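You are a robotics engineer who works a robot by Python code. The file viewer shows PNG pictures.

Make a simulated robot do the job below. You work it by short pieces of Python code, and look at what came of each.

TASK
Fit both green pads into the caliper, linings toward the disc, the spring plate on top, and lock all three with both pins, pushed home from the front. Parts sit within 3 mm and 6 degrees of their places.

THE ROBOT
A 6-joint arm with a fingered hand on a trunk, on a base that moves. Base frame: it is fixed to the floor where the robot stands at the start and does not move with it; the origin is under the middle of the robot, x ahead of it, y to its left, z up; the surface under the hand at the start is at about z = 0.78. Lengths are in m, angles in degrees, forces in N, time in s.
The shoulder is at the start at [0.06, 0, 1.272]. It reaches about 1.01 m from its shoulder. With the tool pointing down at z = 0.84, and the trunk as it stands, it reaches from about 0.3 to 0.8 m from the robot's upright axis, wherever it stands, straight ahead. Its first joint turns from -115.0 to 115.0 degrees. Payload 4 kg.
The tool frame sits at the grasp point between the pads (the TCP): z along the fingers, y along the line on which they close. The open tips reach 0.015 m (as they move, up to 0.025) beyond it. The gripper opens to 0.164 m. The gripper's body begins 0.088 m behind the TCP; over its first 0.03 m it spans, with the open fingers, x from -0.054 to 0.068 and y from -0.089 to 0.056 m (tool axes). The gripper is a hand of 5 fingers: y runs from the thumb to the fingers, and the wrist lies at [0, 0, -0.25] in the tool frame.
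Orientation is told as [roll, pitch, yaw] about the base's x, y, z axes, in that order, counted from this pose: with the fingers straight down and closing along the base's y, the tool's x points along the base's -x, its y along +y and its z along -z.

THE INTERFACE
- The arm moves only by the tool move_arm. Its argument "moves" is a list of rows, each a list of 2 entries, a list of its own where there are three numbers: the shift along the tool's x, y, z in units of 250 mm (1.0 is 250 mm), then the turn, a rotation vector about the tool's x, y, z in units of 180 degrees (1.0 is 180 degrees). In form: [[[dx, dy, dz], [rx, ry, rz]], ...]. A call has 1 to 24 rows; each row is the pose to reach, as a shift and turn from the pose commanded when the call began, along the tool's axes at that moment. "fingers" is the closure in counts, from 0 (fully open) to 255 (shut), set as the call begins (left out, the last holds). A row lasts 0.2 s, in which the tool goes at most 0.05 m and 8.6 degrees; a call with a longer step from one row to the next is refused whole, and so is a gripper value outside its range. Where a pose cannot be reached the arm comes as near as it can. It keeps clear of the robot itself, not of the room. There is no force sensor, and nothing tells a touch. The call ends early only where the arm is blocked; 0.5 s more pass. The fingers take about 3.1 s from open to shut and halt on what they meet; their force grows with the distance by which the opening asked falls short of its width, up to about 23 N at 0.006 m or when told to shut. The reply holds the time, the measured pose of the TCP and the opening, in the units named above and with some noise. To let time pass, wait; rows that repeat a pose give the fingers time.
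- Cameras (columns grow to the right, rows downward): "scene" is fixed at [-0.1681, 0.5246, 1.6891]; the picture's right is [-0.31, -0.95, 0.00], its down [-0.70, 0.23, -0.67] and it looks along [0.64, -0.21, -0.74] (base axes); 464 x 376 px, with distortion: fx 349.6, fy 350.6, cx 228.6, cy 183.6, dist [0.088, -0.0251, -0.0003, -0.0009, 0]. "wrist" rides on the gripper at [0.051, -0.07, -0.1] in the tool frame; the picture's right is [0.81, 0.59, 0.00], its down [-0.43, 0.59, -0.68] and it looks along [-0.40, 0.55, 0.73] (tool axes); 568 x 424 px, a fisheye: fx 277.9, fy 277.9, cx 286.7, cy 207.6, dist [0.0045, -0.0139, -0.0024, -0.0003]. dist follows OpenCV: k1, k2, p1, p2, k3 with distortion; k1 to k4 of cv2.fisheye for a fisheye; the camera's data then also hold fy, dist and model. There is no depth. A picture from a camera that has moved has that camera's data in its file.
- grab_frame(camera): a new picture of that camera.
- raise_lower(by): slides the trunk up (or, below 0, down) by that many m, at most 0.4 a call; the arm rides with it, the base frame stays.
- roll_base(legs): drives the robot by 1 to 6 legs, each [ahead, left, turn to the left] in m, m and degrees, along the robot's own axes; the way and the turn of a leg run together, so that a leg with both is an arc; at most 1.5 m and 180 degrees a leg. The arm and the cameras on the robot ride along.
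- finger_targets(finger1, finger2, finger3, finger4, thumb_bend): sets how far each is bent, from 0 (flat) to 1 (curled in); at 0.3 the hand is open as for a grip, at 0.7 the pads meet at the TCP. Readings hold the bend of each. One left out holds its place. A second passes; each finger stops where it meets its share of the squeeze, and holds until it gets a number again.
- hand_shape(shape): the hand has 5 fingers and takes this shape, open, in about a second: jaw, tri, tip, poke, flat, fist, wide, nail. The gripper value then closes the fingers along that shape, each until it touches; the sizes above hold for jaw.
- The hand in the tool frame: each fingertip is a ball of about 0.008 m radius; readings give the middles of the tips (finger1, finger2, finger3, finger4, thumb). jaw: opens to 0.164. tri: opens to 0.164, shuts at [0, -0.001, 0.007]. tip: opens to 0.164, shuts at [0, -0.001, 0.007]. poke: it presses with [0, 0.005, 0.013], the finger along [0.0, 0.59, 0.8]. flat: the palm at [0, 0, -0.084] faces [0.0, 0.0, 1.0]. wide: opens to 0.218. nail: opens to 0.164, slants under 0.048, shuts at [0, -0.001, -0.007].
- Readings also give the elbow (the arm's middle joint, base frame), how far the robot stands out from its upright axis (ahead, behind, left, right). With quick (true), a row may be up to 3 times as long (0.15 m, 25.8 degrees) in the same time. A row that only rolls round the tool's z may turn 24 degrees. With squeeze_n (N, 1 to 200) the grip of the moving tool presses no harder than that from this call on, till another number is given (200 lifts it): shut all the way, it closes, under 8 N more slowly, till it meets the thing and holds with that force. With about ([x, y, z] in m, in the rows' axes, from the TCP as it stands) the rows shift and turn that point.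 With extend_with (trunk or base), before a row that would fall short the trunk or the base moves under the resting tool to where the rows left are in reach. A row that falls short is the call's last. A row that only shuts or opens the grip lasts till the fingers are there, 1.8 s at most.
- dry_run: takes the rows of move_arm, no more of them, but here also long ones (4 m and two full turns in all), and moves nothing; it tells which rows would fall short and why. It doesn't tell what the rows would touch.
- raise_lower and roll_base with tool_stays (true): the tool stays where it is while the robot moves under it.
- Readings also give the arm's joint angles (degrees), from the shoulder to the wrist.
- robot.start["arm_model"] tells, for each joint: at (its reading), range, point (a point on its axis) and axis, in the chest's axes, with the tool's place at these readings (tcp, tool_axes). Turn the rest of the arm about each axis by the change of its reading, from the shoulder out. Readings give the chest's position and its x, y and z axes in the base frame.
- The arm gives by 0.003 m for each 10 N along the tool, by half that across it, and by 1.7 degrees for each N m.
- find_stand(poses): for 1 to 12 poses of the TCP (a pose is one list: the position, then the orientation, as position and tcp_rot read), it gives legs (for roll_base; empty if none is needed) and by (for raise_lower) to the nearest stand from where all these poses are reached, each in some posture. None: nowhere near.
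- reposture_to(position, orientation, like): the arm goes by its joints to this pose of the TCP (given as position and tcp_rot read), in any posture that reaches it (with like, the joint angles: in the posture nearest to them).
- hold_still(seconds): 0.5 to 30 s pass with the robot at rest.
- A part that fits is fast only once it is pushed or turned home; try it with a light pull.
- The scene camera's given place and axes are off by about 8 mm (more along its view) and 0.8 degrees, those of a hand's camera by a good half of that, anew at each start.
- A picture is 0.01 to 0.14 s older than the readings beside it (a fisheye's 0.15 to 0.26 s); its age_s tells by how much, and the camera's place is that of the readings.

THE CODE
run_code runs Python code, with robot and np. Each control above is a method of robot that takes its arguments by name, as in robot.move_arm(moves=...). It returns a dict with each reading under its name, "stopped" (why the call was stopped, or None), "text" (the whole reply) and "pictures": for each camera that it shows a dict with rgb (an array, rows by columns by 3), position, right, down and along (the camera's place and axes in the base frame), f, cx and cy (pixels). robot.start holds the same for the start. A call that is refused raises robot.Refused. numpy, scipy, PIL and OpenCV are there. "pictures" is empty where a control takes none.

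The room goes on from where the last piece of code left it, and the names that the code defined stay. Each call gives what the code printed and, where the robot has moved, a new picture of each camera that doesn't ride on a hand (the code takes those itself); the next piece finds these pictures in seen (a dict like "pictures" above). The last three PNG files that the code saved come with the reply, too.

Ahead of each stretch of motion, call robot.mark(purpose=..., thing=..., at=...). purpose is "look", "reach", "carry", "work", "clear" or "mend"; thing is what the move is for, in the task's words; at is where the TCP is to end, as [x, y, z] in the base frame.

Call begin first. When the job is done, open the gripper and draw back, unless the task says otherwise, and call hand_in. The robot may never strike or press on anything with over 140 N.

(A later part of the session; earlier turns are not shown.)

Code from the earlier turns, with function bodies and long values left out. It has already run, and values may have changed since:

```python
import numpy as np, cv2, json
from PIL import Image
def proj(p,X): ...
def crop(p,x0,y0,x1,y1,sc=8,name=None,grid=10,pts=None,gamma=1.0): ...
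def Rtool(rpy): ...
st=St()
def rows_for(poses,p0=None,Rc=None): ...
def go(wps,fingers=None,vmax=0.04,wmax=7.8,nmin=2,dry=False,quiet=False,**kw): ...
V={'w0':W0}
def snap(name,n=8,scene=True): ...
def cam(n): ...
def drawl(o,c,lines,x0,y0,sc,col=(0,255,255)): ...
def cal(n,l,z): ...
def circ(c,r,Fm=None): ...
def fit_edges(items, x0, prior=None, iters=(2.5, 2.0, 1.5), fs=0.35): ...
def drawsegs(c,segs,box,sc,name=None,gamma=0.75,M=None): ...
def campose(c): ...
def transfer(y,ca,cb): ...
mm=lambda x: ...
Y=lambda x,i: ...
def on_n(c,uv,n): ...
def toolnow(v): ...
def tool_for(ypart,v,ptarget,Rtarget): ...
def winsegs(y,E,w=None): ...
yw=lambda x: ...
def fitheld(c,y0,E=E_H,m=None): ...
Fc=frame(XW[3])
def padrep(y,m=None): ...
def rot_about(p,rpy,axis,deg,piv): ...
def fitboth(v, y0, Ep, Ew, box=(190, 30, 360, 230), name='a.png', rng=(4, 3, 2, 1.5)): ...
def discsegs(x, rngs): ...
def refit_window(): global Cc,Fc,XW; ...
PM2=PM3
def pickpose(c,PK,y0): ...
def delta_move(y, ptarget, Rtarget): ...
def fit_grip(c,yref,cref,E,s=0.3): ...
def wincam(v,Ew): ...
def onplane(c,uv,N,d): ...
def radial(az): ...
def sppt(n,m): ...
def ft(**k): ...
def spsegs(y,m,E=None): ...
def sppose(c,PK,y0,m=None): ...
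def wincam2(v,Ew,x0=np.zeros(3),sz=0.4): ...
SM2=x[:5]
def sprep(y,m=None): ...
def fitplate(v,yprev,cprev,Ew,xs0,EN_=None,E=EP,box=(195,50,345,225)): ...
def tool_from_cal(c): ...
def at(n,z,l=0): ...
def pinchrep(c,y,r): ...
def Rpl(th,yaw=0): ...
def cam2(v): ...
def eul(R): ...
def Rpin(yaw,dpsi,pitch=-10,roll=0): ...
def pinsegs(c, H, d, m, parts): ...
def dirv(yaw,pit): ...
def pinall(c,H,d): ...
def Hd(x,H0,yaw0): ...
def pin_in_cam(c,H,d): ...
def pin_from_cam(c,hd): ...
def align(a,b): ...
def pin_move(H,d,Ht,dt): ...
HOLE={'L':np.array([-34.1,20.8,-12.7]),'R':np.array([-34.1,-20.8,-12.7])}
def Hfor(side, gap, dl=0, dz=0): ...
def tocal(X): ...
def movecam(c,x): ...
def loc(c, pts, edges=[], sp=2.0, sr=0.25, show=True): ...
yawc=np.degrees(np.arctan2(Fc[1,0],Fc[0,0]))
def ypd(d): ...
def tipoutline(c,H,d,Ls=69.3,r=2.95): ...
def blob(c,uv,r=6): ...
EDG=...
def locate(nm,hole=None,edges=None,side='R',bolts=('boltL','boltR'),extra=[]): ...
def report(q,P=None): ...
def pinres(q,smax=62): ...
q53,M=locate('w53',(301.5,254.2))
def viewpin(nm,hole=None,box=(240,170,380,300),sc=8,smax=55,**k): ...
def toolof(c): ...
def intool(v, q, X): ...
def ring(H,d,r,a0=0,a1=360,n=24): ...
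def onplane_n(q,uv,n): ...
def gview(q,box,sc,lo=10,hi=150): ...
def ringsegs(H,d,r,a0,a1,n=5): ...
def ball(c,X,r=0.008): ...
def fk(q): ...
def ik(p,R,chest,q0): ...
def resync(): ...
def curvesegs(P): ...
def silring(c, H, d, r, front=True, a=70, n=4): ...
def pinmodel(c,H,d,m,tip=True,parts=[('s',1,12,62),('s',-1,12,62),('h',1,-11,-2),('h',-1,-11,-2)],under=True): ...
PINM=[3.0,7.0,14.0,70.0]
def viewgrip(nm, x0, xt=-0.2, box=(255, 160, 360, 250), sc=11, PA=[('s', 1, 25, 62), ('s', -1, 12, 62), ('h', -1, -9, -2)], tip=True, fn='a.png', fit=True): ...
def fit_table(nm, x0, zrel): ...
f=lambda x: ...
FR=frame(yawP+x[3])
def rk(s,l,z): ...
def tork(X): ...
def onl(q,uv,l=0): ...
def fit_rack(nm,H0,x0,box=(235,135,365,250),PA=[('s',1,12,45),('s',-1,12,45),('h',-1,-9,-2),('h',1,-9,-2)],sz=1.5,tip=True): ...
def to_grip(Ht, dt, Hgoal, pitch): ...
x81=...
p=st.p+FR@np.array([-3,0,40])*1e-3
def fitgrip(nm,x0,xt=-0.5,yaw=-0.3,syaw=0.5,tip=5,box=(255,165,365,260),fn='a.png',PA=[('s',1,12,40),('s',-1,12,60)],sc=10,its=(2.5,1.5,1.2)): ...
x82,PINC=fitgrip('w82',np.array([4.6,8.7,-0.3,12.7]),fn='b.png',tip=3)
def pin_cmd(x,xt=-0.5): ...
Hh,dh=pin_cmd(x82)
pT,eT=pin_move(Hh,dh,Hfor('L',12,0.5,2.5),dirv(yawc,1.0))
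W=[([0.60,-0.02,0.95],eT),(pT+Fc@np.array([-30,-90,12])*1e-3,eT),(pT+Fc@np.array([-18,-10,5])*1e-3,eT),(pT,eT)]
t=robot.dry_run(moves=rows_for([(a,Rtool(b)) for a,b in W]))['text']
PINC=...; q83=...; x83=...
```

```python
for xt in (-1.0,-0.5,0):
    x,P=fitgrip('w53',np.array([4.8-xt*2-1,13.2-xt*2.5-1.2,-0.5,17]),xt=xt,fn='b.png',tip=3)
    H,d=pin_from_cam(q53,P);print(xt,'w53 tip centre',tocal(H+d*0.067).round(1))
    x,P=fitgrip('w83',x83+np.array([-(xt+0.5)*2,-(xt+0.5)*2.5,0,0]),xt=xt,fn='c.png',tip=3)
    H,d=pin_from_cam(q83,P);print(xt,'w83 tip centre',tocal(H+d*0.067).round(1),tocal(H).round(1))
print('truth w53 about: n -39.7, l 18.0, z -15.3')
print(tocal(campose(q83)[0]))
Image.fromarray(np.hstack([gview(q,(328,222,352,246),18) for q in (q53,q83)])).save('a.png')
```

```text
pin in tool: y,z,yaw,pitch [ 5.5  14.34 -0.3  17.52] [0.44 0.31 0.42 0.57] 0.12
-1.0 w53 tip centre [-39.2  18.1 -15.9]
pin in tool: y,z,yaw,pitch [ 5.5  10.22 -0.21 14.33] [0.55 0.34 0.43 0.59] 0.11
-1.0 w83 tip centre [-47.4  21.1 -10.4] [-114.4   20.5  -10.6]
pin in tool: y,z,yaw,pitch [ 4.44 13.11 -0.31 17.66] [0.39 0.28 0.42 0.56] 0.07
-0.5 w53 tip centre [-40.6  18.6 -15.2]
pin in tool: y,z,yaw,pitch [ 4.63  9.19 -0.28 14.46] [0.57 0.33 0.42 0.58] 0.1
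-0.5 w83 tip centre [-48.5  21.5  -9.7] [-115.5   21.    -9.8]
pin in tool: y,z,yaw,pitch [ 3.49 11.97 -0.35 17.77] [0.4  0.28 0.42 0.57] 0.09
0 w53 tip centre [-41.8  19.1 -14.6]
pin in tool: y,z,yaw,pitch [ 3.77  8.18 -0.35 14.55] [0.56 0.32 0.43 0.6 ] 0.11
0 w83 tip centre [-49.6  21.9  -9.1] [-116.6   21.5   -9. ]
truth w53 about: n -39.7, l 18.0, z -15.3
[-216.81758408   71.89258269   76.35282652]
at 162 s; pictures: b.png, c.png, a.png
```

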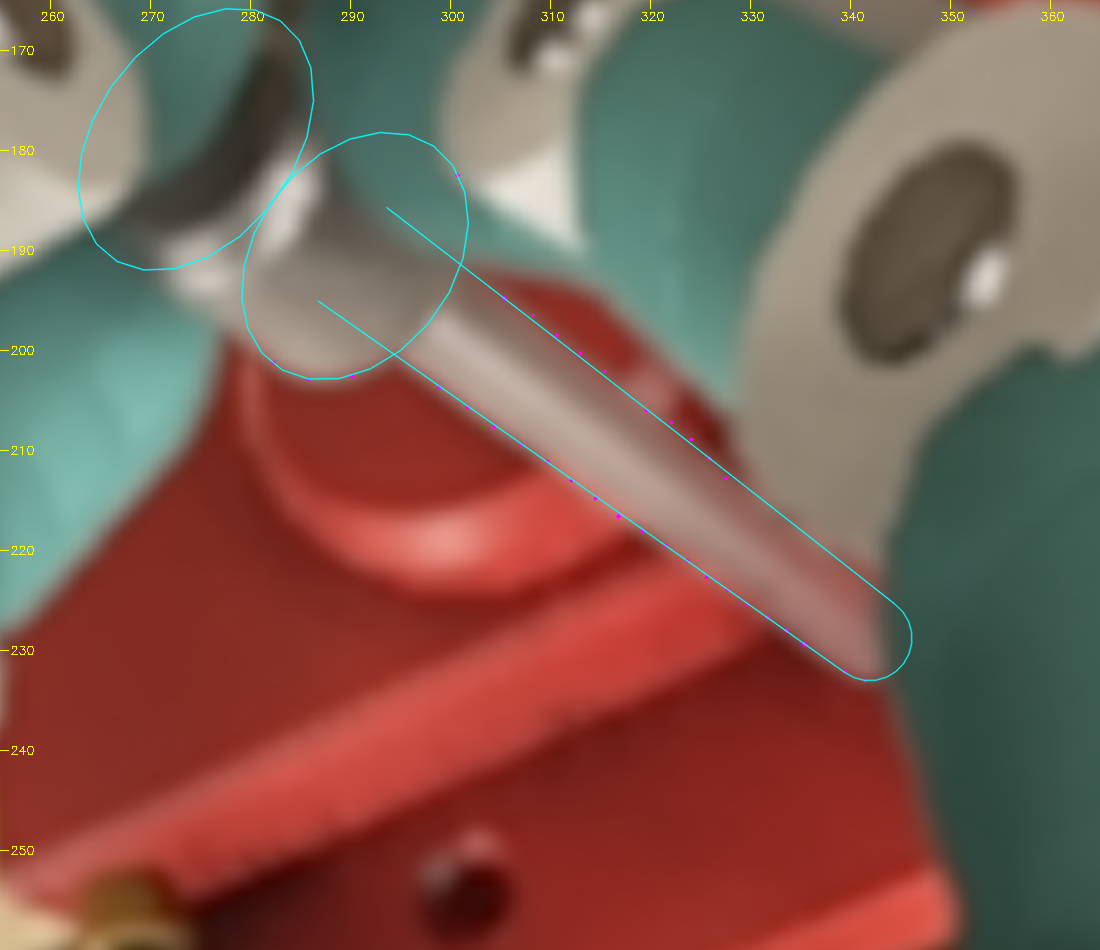

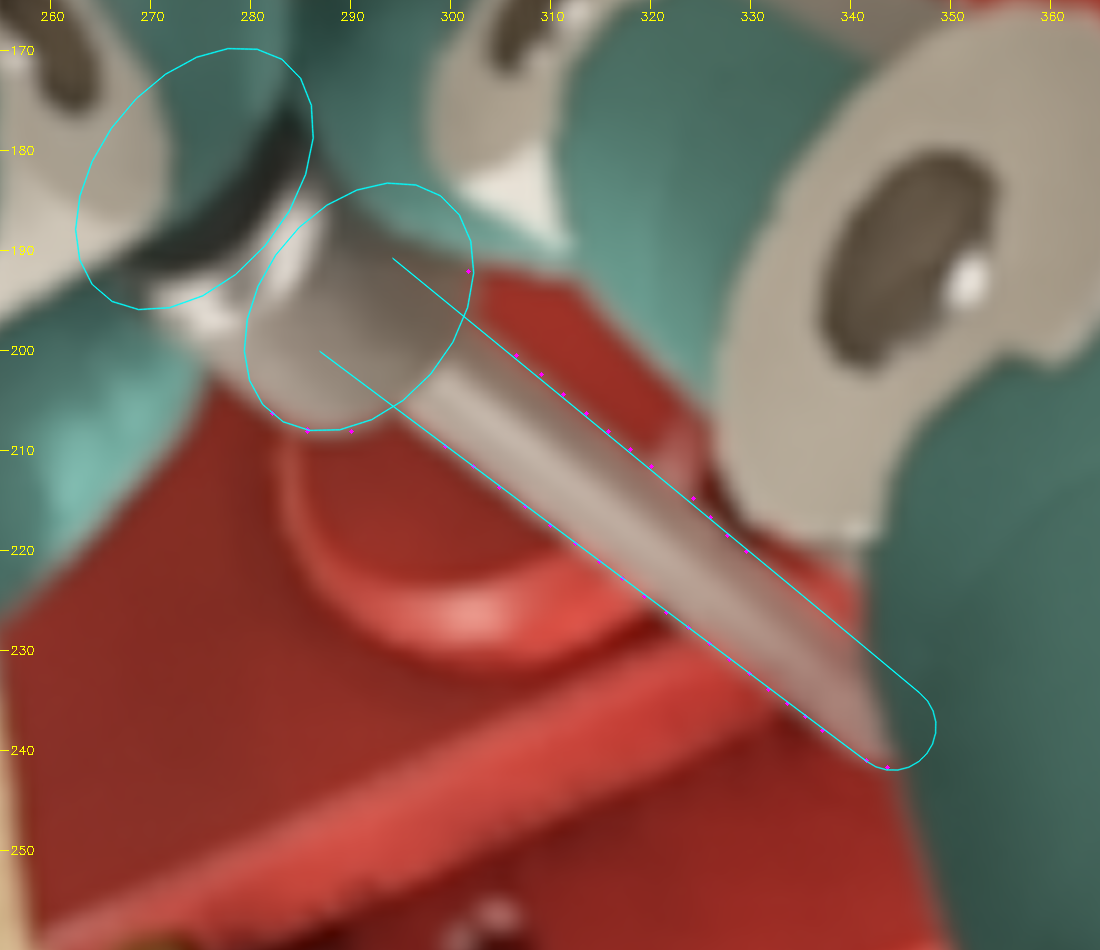

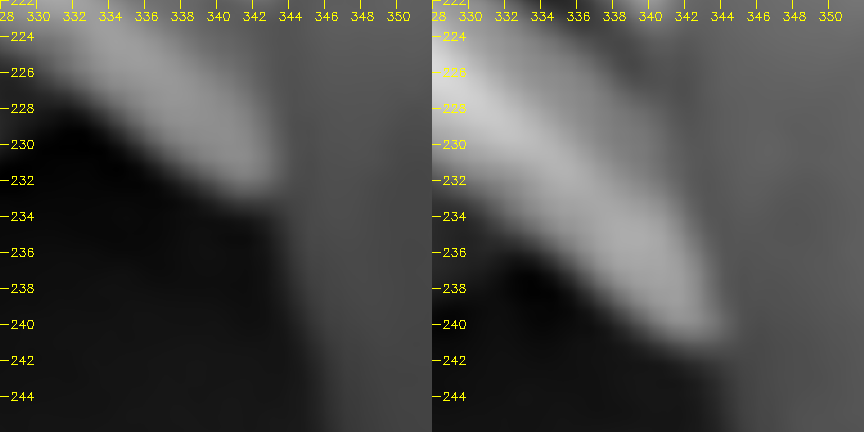

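```python
XT=-1.0
def measure(nm,x0,tip=3,PA=[('s',1,12,40),('s',-1,12,60)],yaw=-0.3,syaw=0.5,**k):
    global PINC
    x,PINC=fitgrip(nm,x0,xt=XT,fn='b.png',tip=tip,PA=PA,yaw=yaw,syaw=syaw)
    q,M=locate(nm,**k);H,d=pin_from_cam(q,PINC);T=tocal(H+d*0.067);print('head',tocal(H).round(1),'tip centre',T.round(1),'yaw/pitch',(np.array(ypd(d))-[yawc,0]).round(2))
    box=(240,170,380,300);o=drawsegs(q,EDG,box,8,M=M)
    drawl(o,q,[circ(cal(*HOLE['R']),0.004),circ(cal(*HOLE['L']),0.004),tipoutline(q,H,d,70,3),ring(H,d,7)],box[0],box[1],8);Image.fromarray(o).save('a.png')
    return x,q,T
x83,q83,T=measure('w83',np.array([5.5,10.2,-0.2,14.3]))
p=st.p+Fc@(np.array([-39.5,21.3,-11.3])-T)*1e-3
robot.mark(purpose='carry',thing='pin',at=[float(a) for a in p])
go([(p,st.rpy)],vmax=0.004)
snap('84',n=12)
x84,q84,T=measure('w84',x83)
```

```text
pin in tool: y,z,yaw,pitch [ 5.5  10.22 -0.21 14.33] [0.55 0.34 0.43 0.59] 0.11
loc [-0.32 -0.16  3.09 -0.07  0.07  0.13] sd [0.95 1.1  0.51 0.15 0.17 0.2 ] [array([-0.4, -0.2]), array([ 0.2, -0. ])]
head [-114.4   20.5  -10.6] tip centre [-47.4  21.1 -10.4] yaw/pitch [0.49 0.19]
{'t': 162.7, 'position': [0.5982, 0.1978, 1.0037], 'tcp_rot': [14.7, 0.3, -74.2], 'grip_width': 0.0032, 'stopped': None, 'joint angles': [-8.3, 13.0, 0.0, 109.1, 3.4, 43.4, -9.6], 'chest position': [0.0011, 0.1086, 1.0915]}
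meas-cmd mm [ 0.7 -1.7  1. ]
pin in tool: y,z,yaw,pitch [ 5.48 10.22 -0.17 14.32] [0.56 0.34 0.45 0.6 ] 0.13
loc [-2.12 -0.65  2.67 -0.07  0.08  0.07] sd [1.   1.07 0.5  0.15 0.17 0.19] [array([-0.3, -0.2]), array([ 0.2, -0. ])]
head [-108.3   20.4  -11.3] tip centre [-41.3  21.  -11.2] yaw/pitch [0.56 0.12]
at 163 s; pictures: scene, b.png, a.png
```

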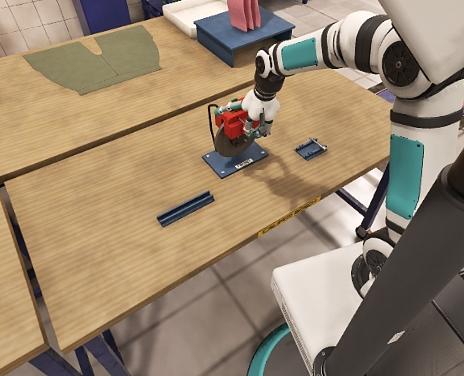

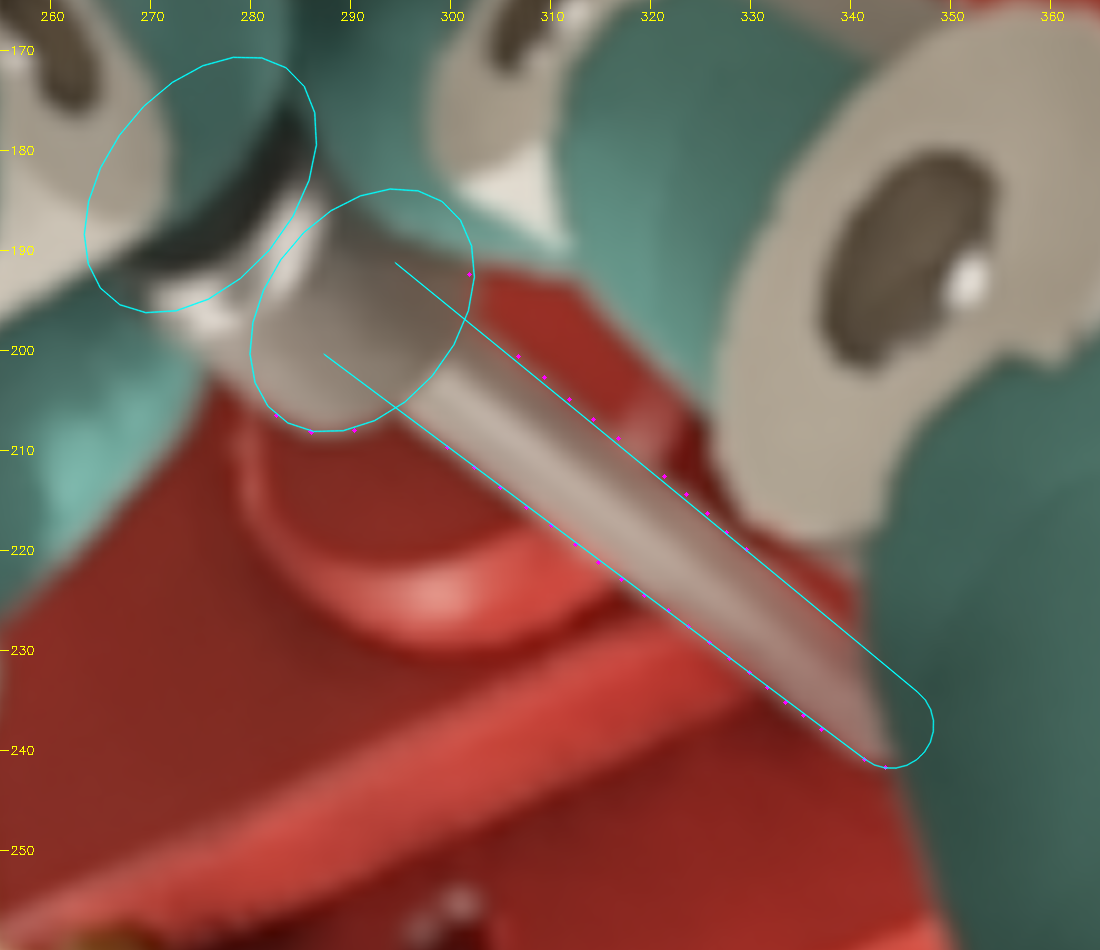

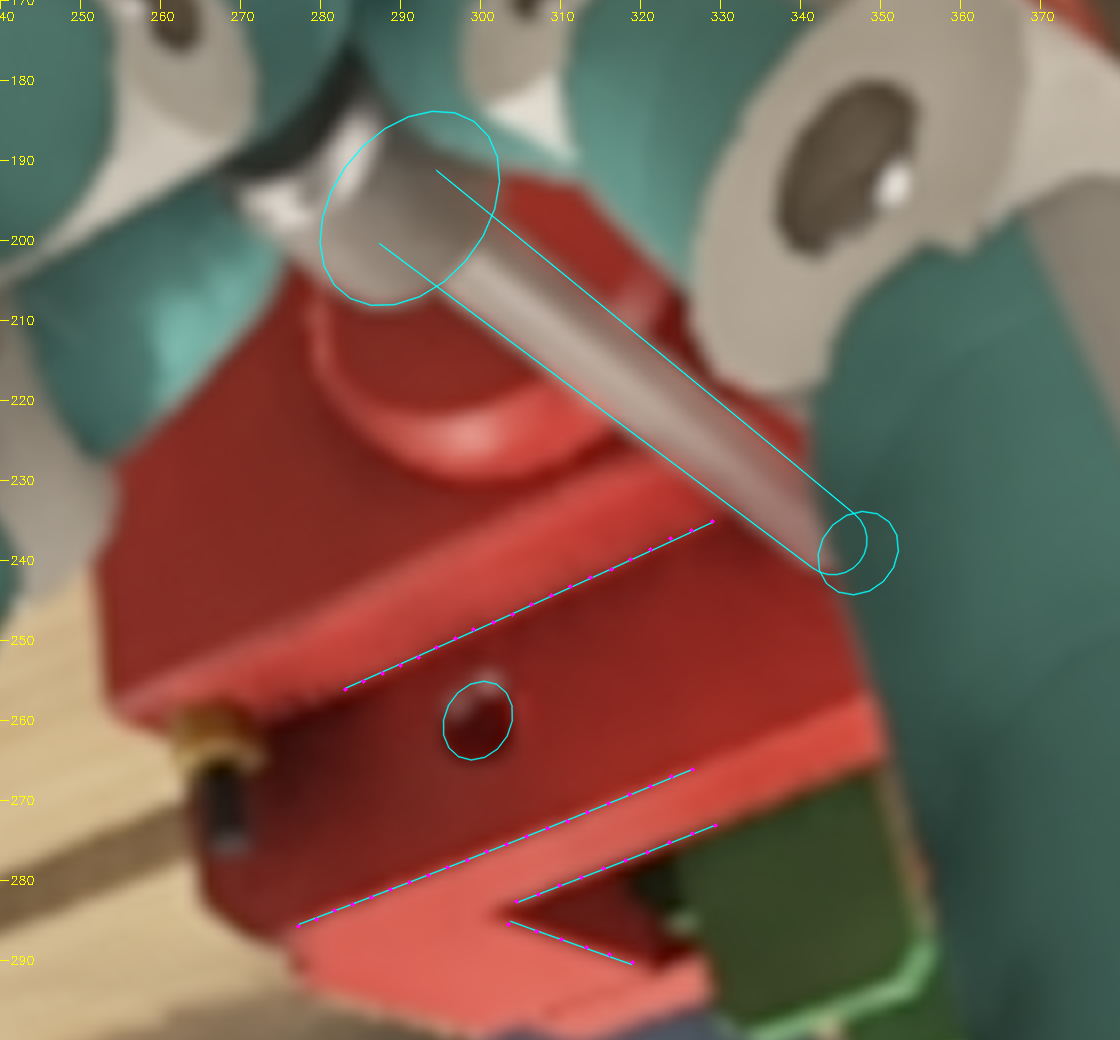

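```python
p1=st.p+Fc@(np.array([-36,21.2,-12.2])-T)*1e-3;p2=st.p+Fc@(np.array([-32.5,21.1,-12.5])-T)*1e-3
robot.mark(purpose='work',thing='pin',at=[float(a) for a in p2])
go([(p1,st.rpy),(p2,st.rpy)],vmax=0.002);print(st.r['fingertips'])
snap('85',n=12)
x85,q85,T=measure('w85',x84,tip=0,PA=[('s',1,12,40),('s',-1,12,55)])
Image.fromarray(np.hstack([gview(q,(328,224,352,248),18) for q in (q84,q85)])).save('c.png')
```

```text
{'t': 164.3, 'position': [0.6061, 0.1995, 1.0013], 'tcp_rot': [14.7, 0.3, -74.2], 'grip_width': 0.0028, 'stopped': None, 'joint angles': [-8.4, 14.3, 0.0, 107.5, 3.4, 43.6, -9.5], 'chest position': [0.001, 0.1086, 1.0915]}
meas-cmd mm [ 0.  -2.4 -0. ]
[[0.0122, -0.0031, 0.0087], [0.0691, 0.0944, -0.0101], [-0.0699, 0.0946, -0.0096], [-0.0136, -0.0036, 0.0101], [-0.0001, -0.0158, 0.0056]]
pin in tool: y,z,yaw,pitch [ 5.53 10.29 -0.13 14.94] [0.65 0.41 0.56 0.95] 0.14
loc [-0.72 -0.63  2.1  -0.1   0.14  0.05] sd [0.92 1.03 0.47 0.15 0.16 0.18] [array([-0.2, -0.3]), array([0., 0.])]
head [-98.5  20.6 -12.6] tip centre [-31.5  21.3 -13. ] yaw/pitch [ 0.6  -0.39]
at 164 s; pictures: scene, b.png, a.png, c.png
```

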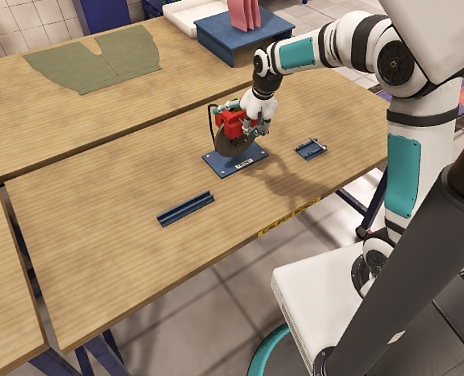

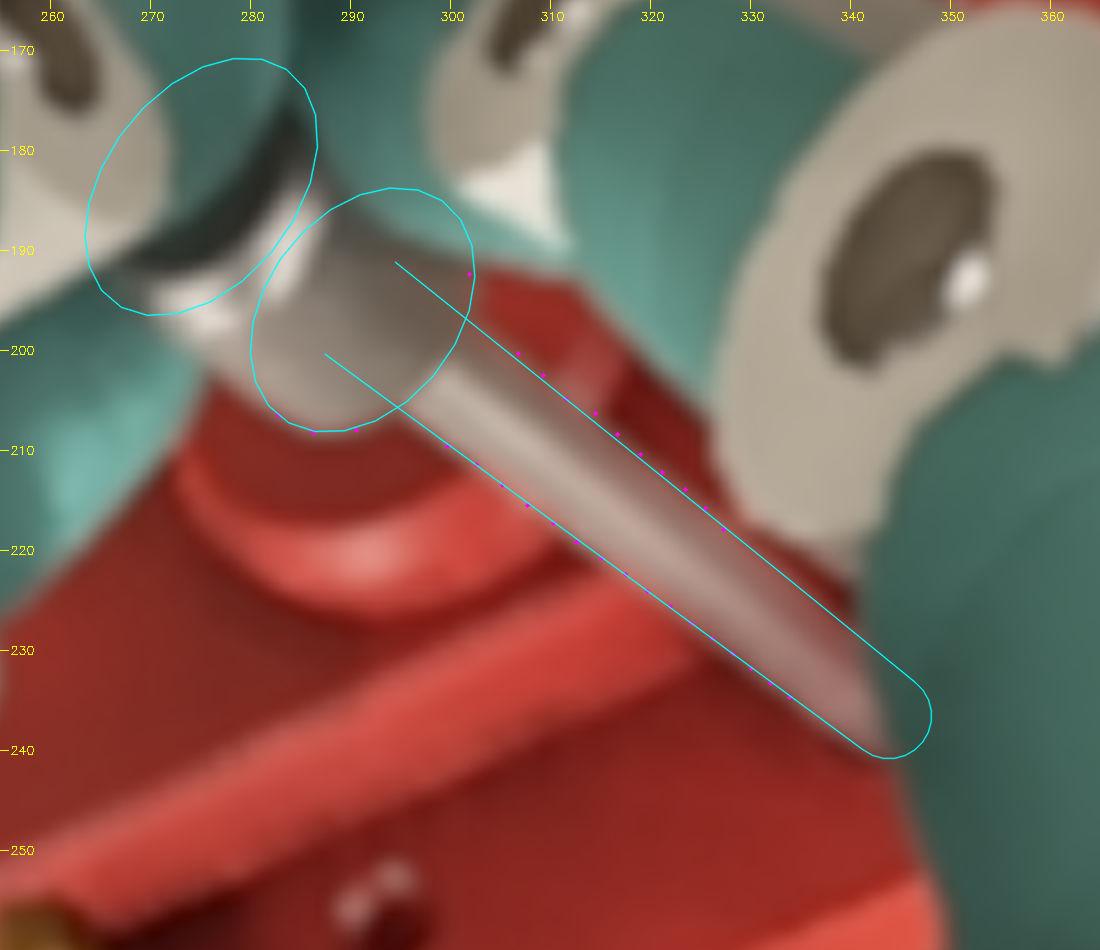

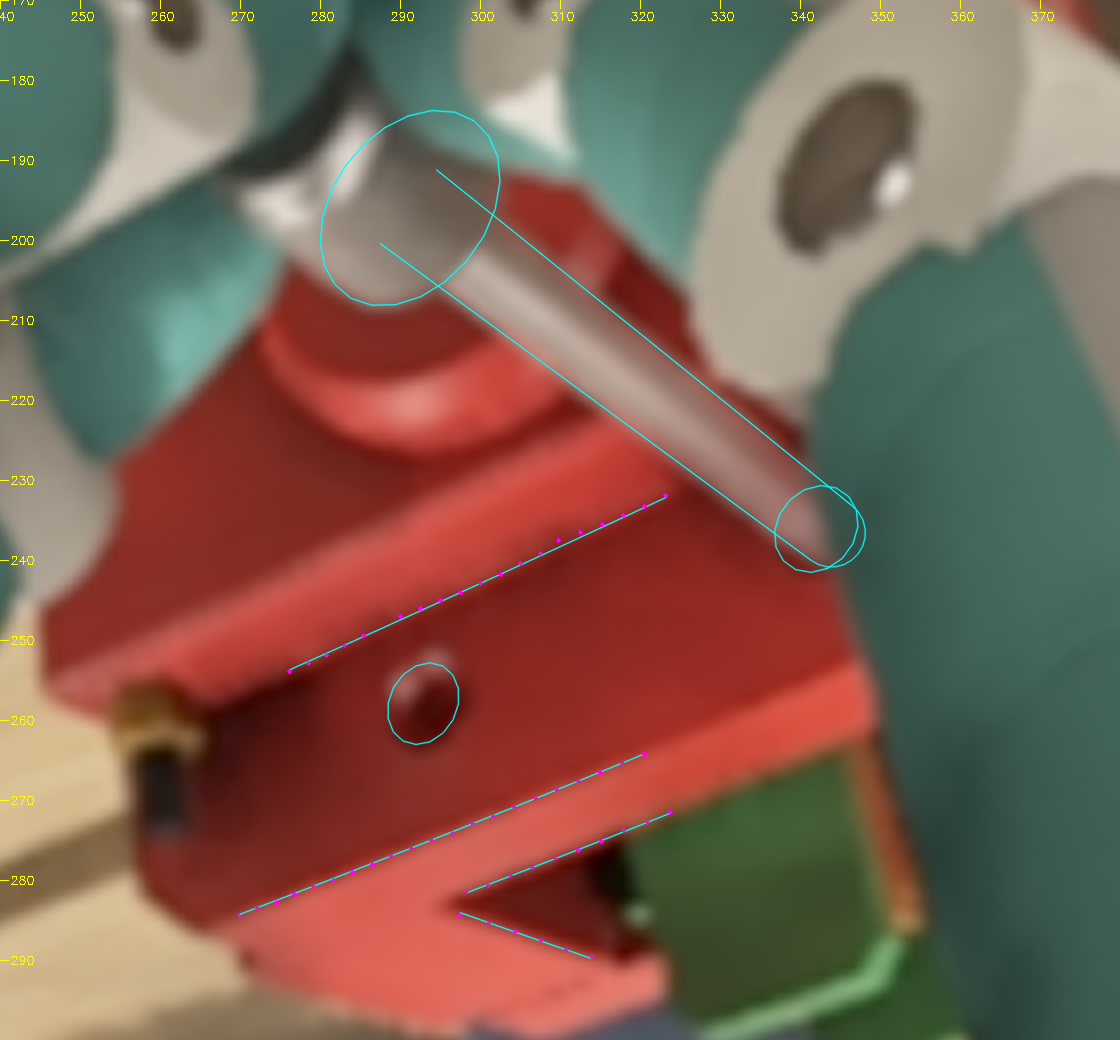

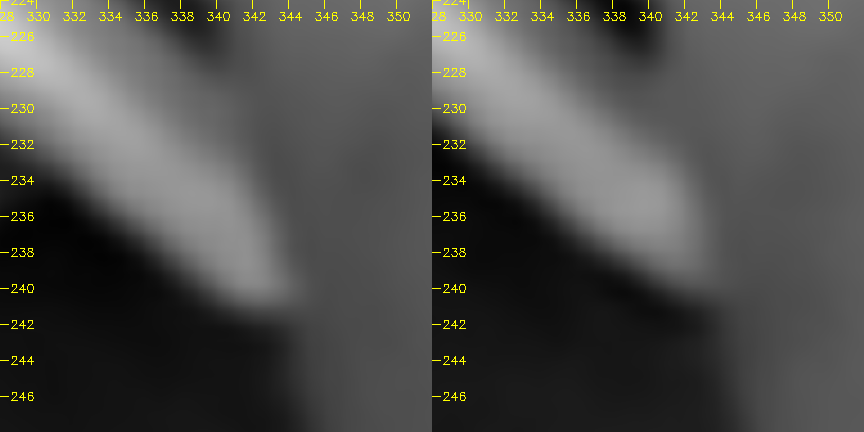

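```python
def push(dn,dl=0,dz=0,v=0.003):
    p=st.p+Fc@np.array([dn,dl,dz])*1e-3
    r=go([(p,st.rpy)],vmax=v,quiet=True);print(r['t'],'meas-cmd (n,l,z)',(Fc.T@(np.array(r['position'])-st.p)*1000).round(1),r['tcp_rot'],r['stopped'],[r['fingertips'][i] for i in(0,3,4)]);return r
robot.mark(purpose='work',thing='pin',at=[float(a) for a in st.p+Fc@np.array([0.064,0,0])])
print((Fc.T@(np.array(st.r['position'])-st.p)*1000).round(1))
push(18,0.1,0)
snap('86',n=12)
x86,q86,T=measure('w86',x85,tip=0,PA=[('s',1,12,35),('s',-1,12,38)])
```

```text
[-0.6 -2.3 -0. ]
166.1 meas-cmd (n,l,z) [ 0.3 -2.6 -0.5] [14.7, 0.3, -74.2] None [[0.0122, -0.0031, 0.0087], [-0.0136, -0.0036, 0.0101], [-0.0001, -0.0158, 0.0056]]
pin in tool: y,z,yaw,pitch [ 6.01 10.68 -0.2  14.33] [0.47 0.34 0.51 1.01] 0.12
loc [-1.23 -0.17  1.6  -0.01  0.12  0.06] sd [0.85 0.95 0.4  0.14 0.15 0.18] [array([-0.1, -0.3]), array([0., 0.])]
head [-79.5  20.5 -13.6] tip centre [-12.5  21.1 -13.4] yaw/pitch [0.49 0.16]
at 166 s; pictures: scene, b.png, a.png
```

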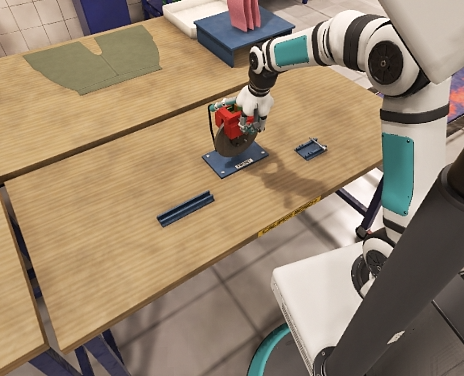

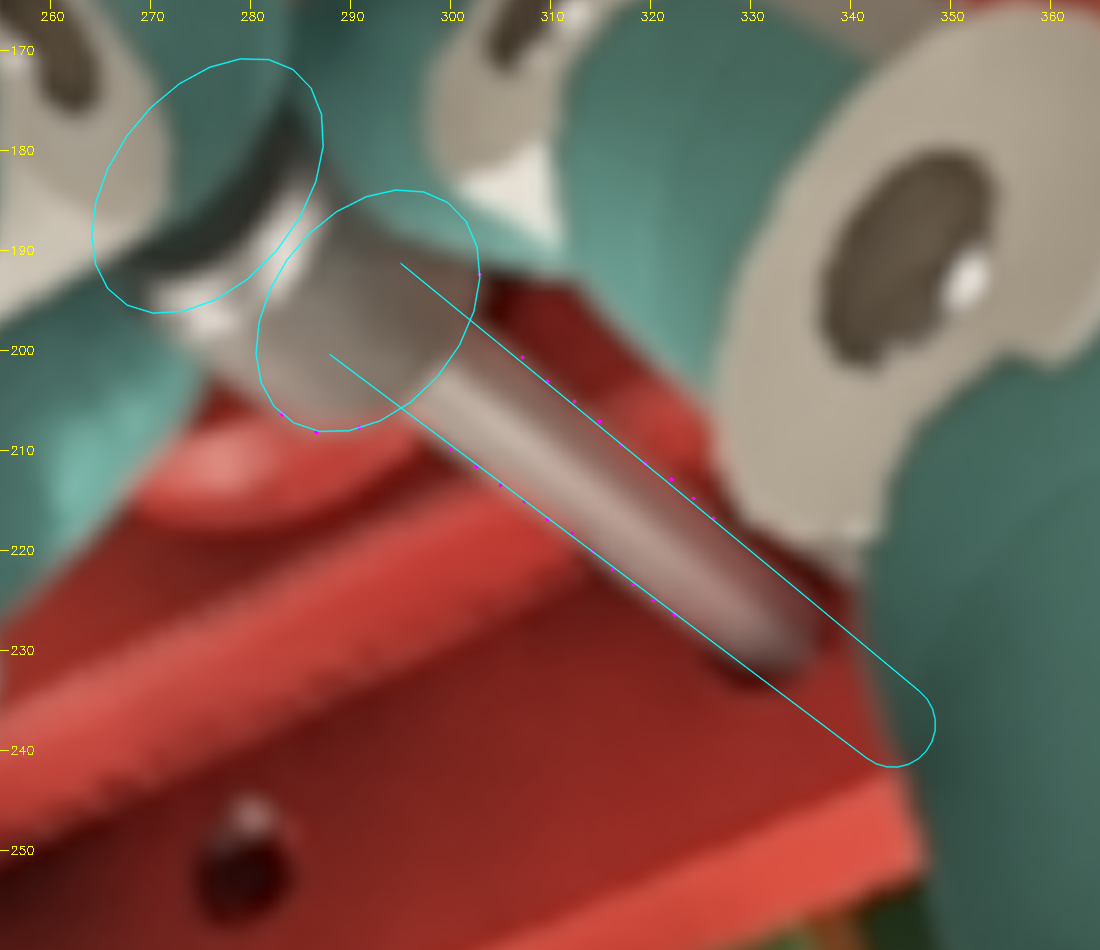

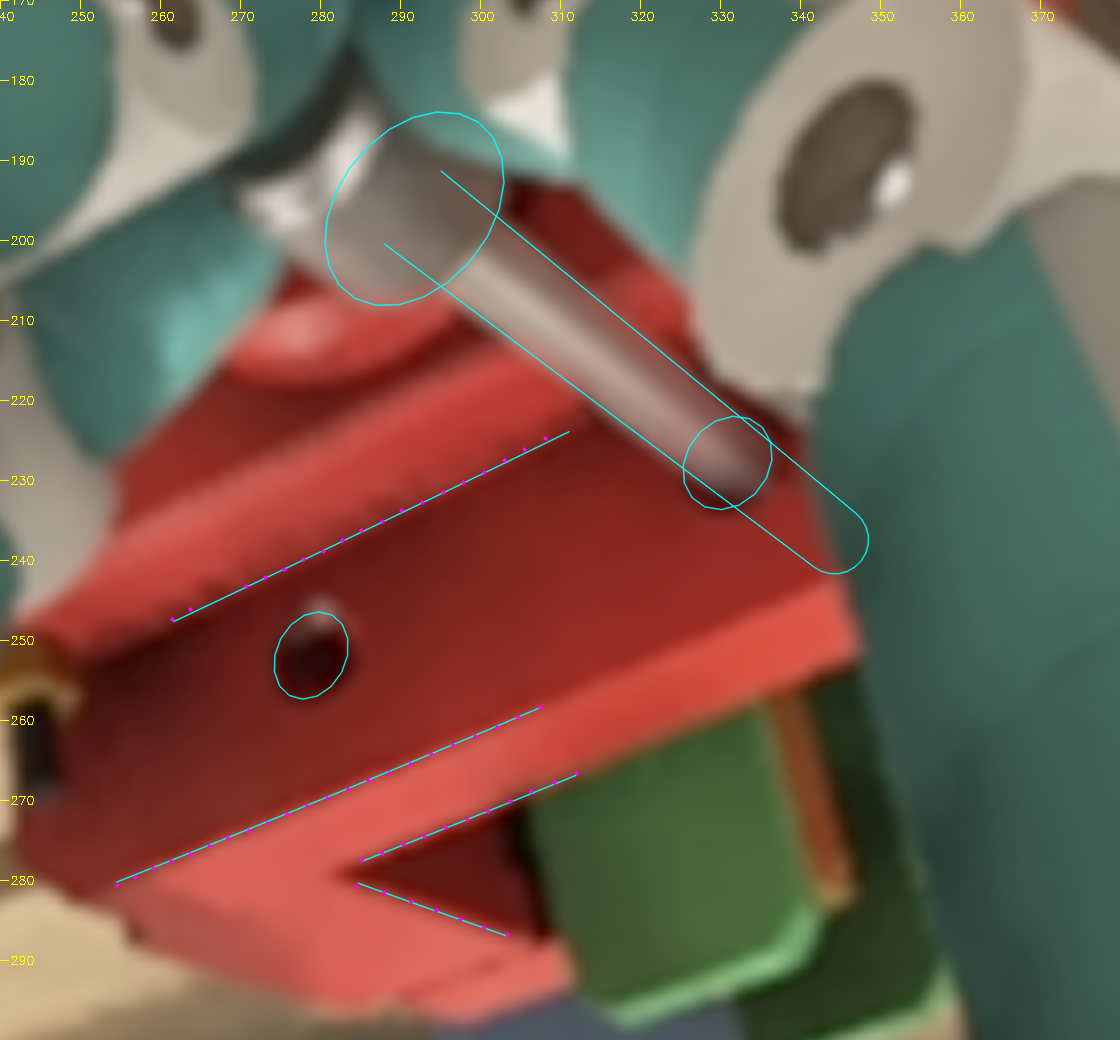

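```python
push(32,0.1,0.6,v=0.004)
snap('87',n=12)
x87,q87,T=measure('w87',x86,tip=0,PA=[('s',1,8,11),('s',-1,8,11)],syaw=0.1,edges=EDG[:2]+EDG[3:])
Image.fromarray(np.clip(V['w87']['rgb'],0,255).astype(np.uint8)).resize((1136,848),Image.LANCZOS).save('c.png')
```

```text
168.4 meas-cmd (n,l,z) [-4.1 -2.1 -1.7] [14.3, 0.5, -74.2] None [[0.0125, -0.0052, 0.0102], [-0.0126, -0.0063, 0.0113], [0.0001, -0.0172, 0.0066]]
pin in tool: y,z,yaw,pitch [ 2.75 10.55 -0.3  15.11] [0.59 0.41 0.1  2.95] 0.15
loc [-2.06 -1.    1.42 -0.13  0.12  0.02] sd [0.91 1.05 0.32 0.16 0.17 0.18] [array([-0.4, -0.1]), array([ 0.1, -0. ])]
head [-55.5  20.9 -14.1] tip centre [ 11.5  21.3 -15.2] yaw/pitch [ 0.39 -0.96]
at 168 s; pictures: scene, b.png, a.png, c.png
```

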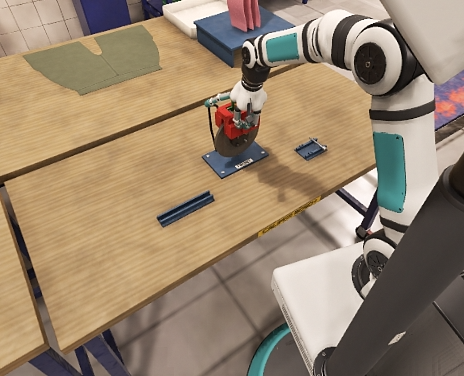

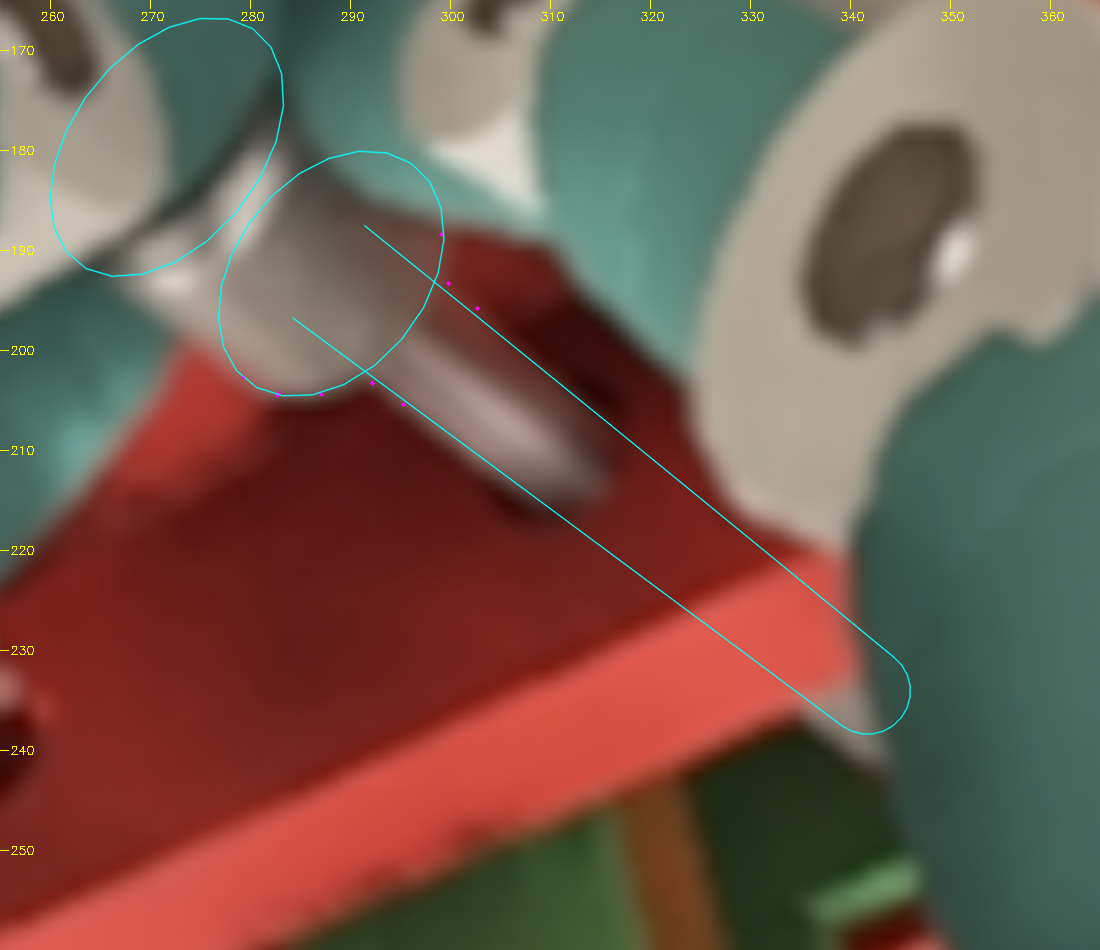

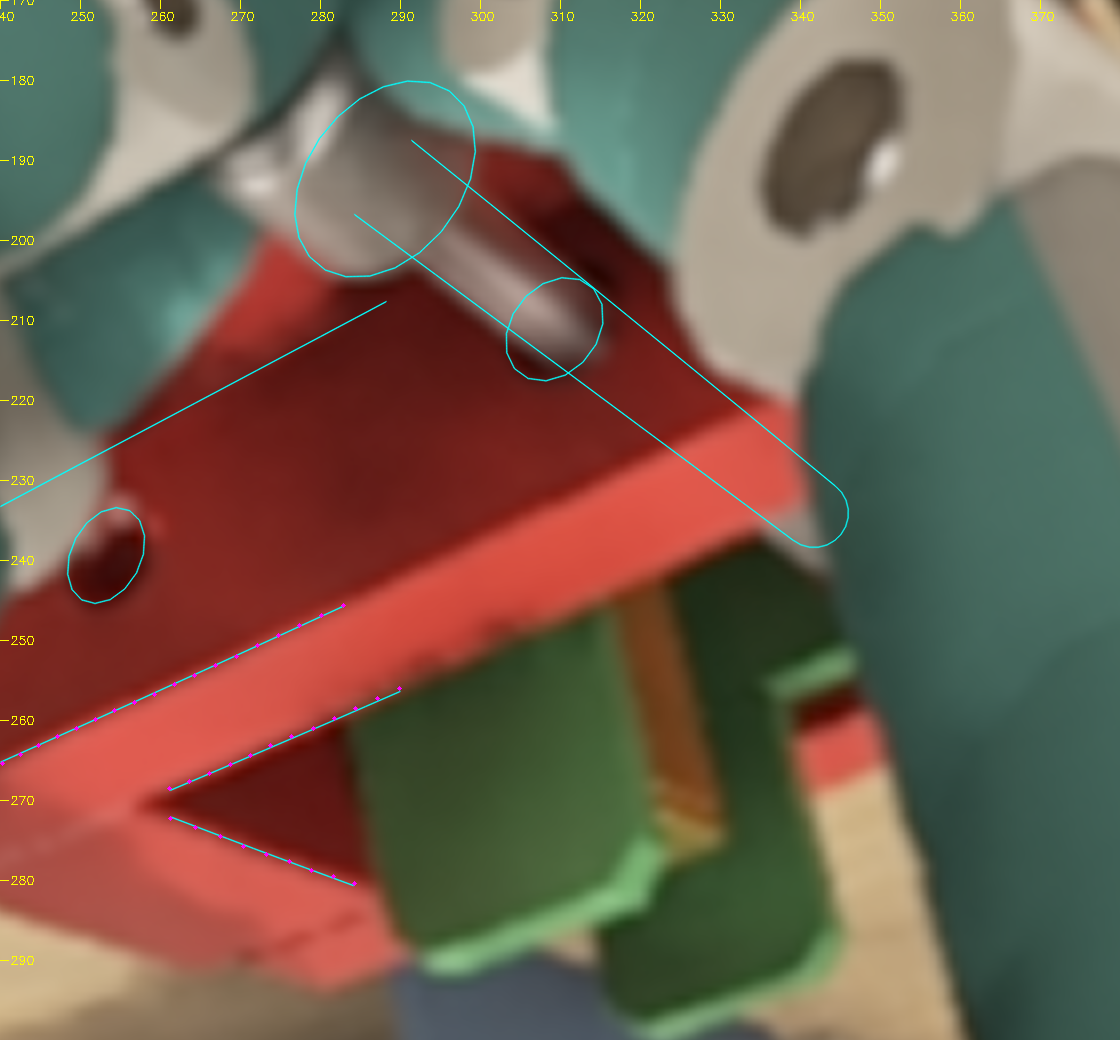

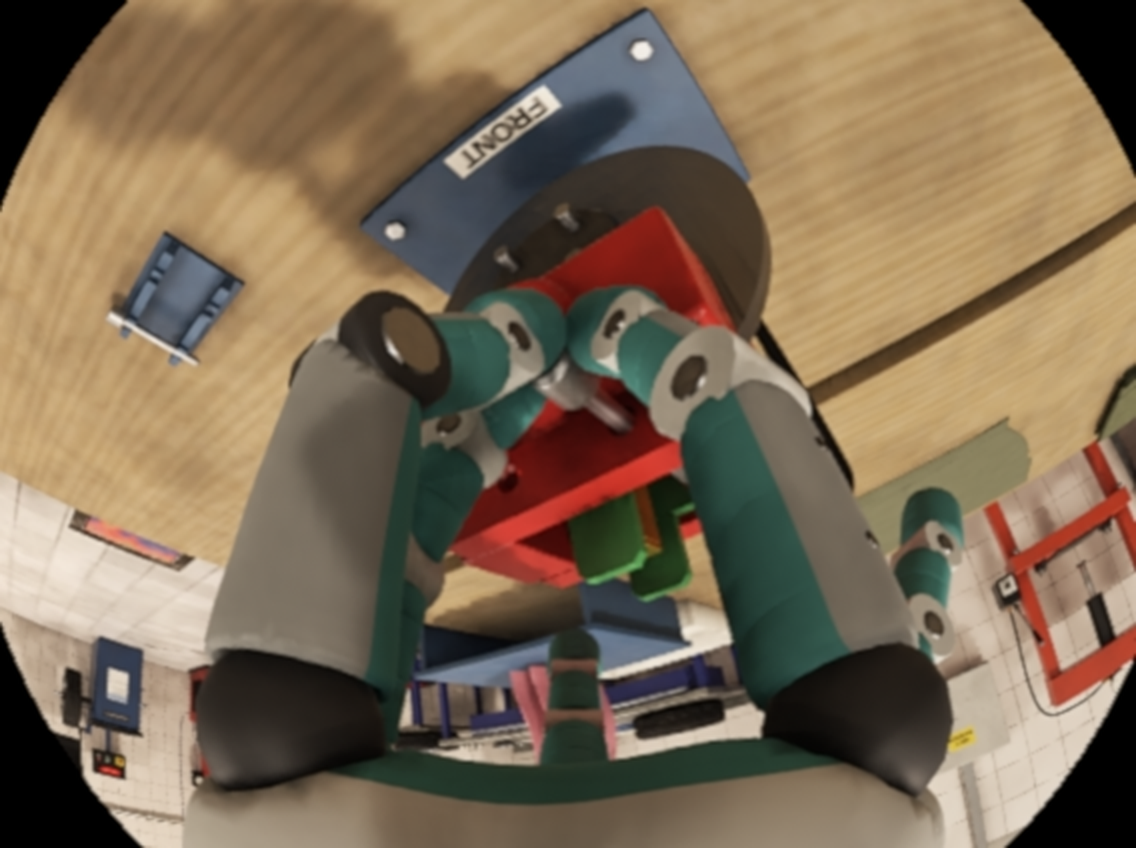

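```python
print(SM2,PM2)
q=q87
for dl in (-1,0,1):
    # line through the mouth at l = 20.8+dl; free: mouth z, pitch, head n; yaw from the hand
    def f(x):
        d=Fc@dirv(x[3],x[1]);m=cal(-34.1,20.8+dl,x[0]);return m+d*(x[2]+34.1)*1e-3,d
    def S(x):
        H,d=f(x);P=silring(q,H,d,7,True,90,8)
        if proj(q,[P[0]])[0,1]<proj(q,[P[-1]])[0,1]:P=P[::-1]
        return pinsegs(q,H,d,PINM,[('s',-1,8,18),('s',-1,61,66.5)])+curvesegs(P[:3])+curvesegs(P[-3:-1])
    x,sd,e,M=fit_edges([(q,S)],[-12.5+dl*1.7,3,-55.5-dl*1.5,0],prior=lambda x:[x[3]/0.3],iters=(3,2,1.2));H,d=f(x)
    print(dl,x.round(2),round(e,2),'head',tocal(H).round(1),'tip',tocal(H+d*0.067).round(1),intool('w87',q,H).round(1))
    if dl==0:
        o=drawsegs(q,[],(270,175,360,270),12,M=M[0],gamma=0.55);drawl(o,q,[tipoutline(q,H,d,70,3),ring(H,d,7),circ(cal(15,20.8,-12.7),0.004),circ(cal(*HOLE['L']),0.004)],270,175,12);Image.fromarray(o).save('a.png')
crop(q,315,215,360,265,22,'b.png',gamma=0.5,grid=5)
```

```text
[13.91198075 31.32341126  8.96364626  7.86725445 29.35052047] {'tb': np.float64(4.401253351977956), 'tl': np.float64(9.17182572789707), 'Wb': np.float64(32.070101683313936), 'Wl': np.float64(31.164120248344165), 'Wt': np.float64(10.490928655209737), 'ct': np.float64(2.903336472399037), 'zs': np.float64(25.78299924528183), 'cs': np.float64(3.7375130136874537), 'ha': np.float64(20.840633099819044), 'hz': np.float64(34.01026102103427), 'zl': np.float64(43.382518541776406), 'zb': np.float64(84.6512599142251), 'zbb': np.float64(86.3849743866905)}
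-1 [-15.68   0.23 -53.04  -0.  ] 0.07 head [-53.   19.8 -15.8] tip [ 14.   19.8 -15.5] [-2.1  4.7 12.8]
0 [-13.99  -0.   -55.62   0.  ] 0.1 head [-55.6  20.8 -14. ] tip [ 11.4  20.8 -14. ] [-1.1  2.6 10.4]
1 [-12.4    0.05 -57.55   0.  ] 0.12 head [-57.6  21.8 -12.4] tip [  9.4  21.8 -12.4] [-0.   1.1  8.5]
at 168 s; pictures: a.png, b.png
```

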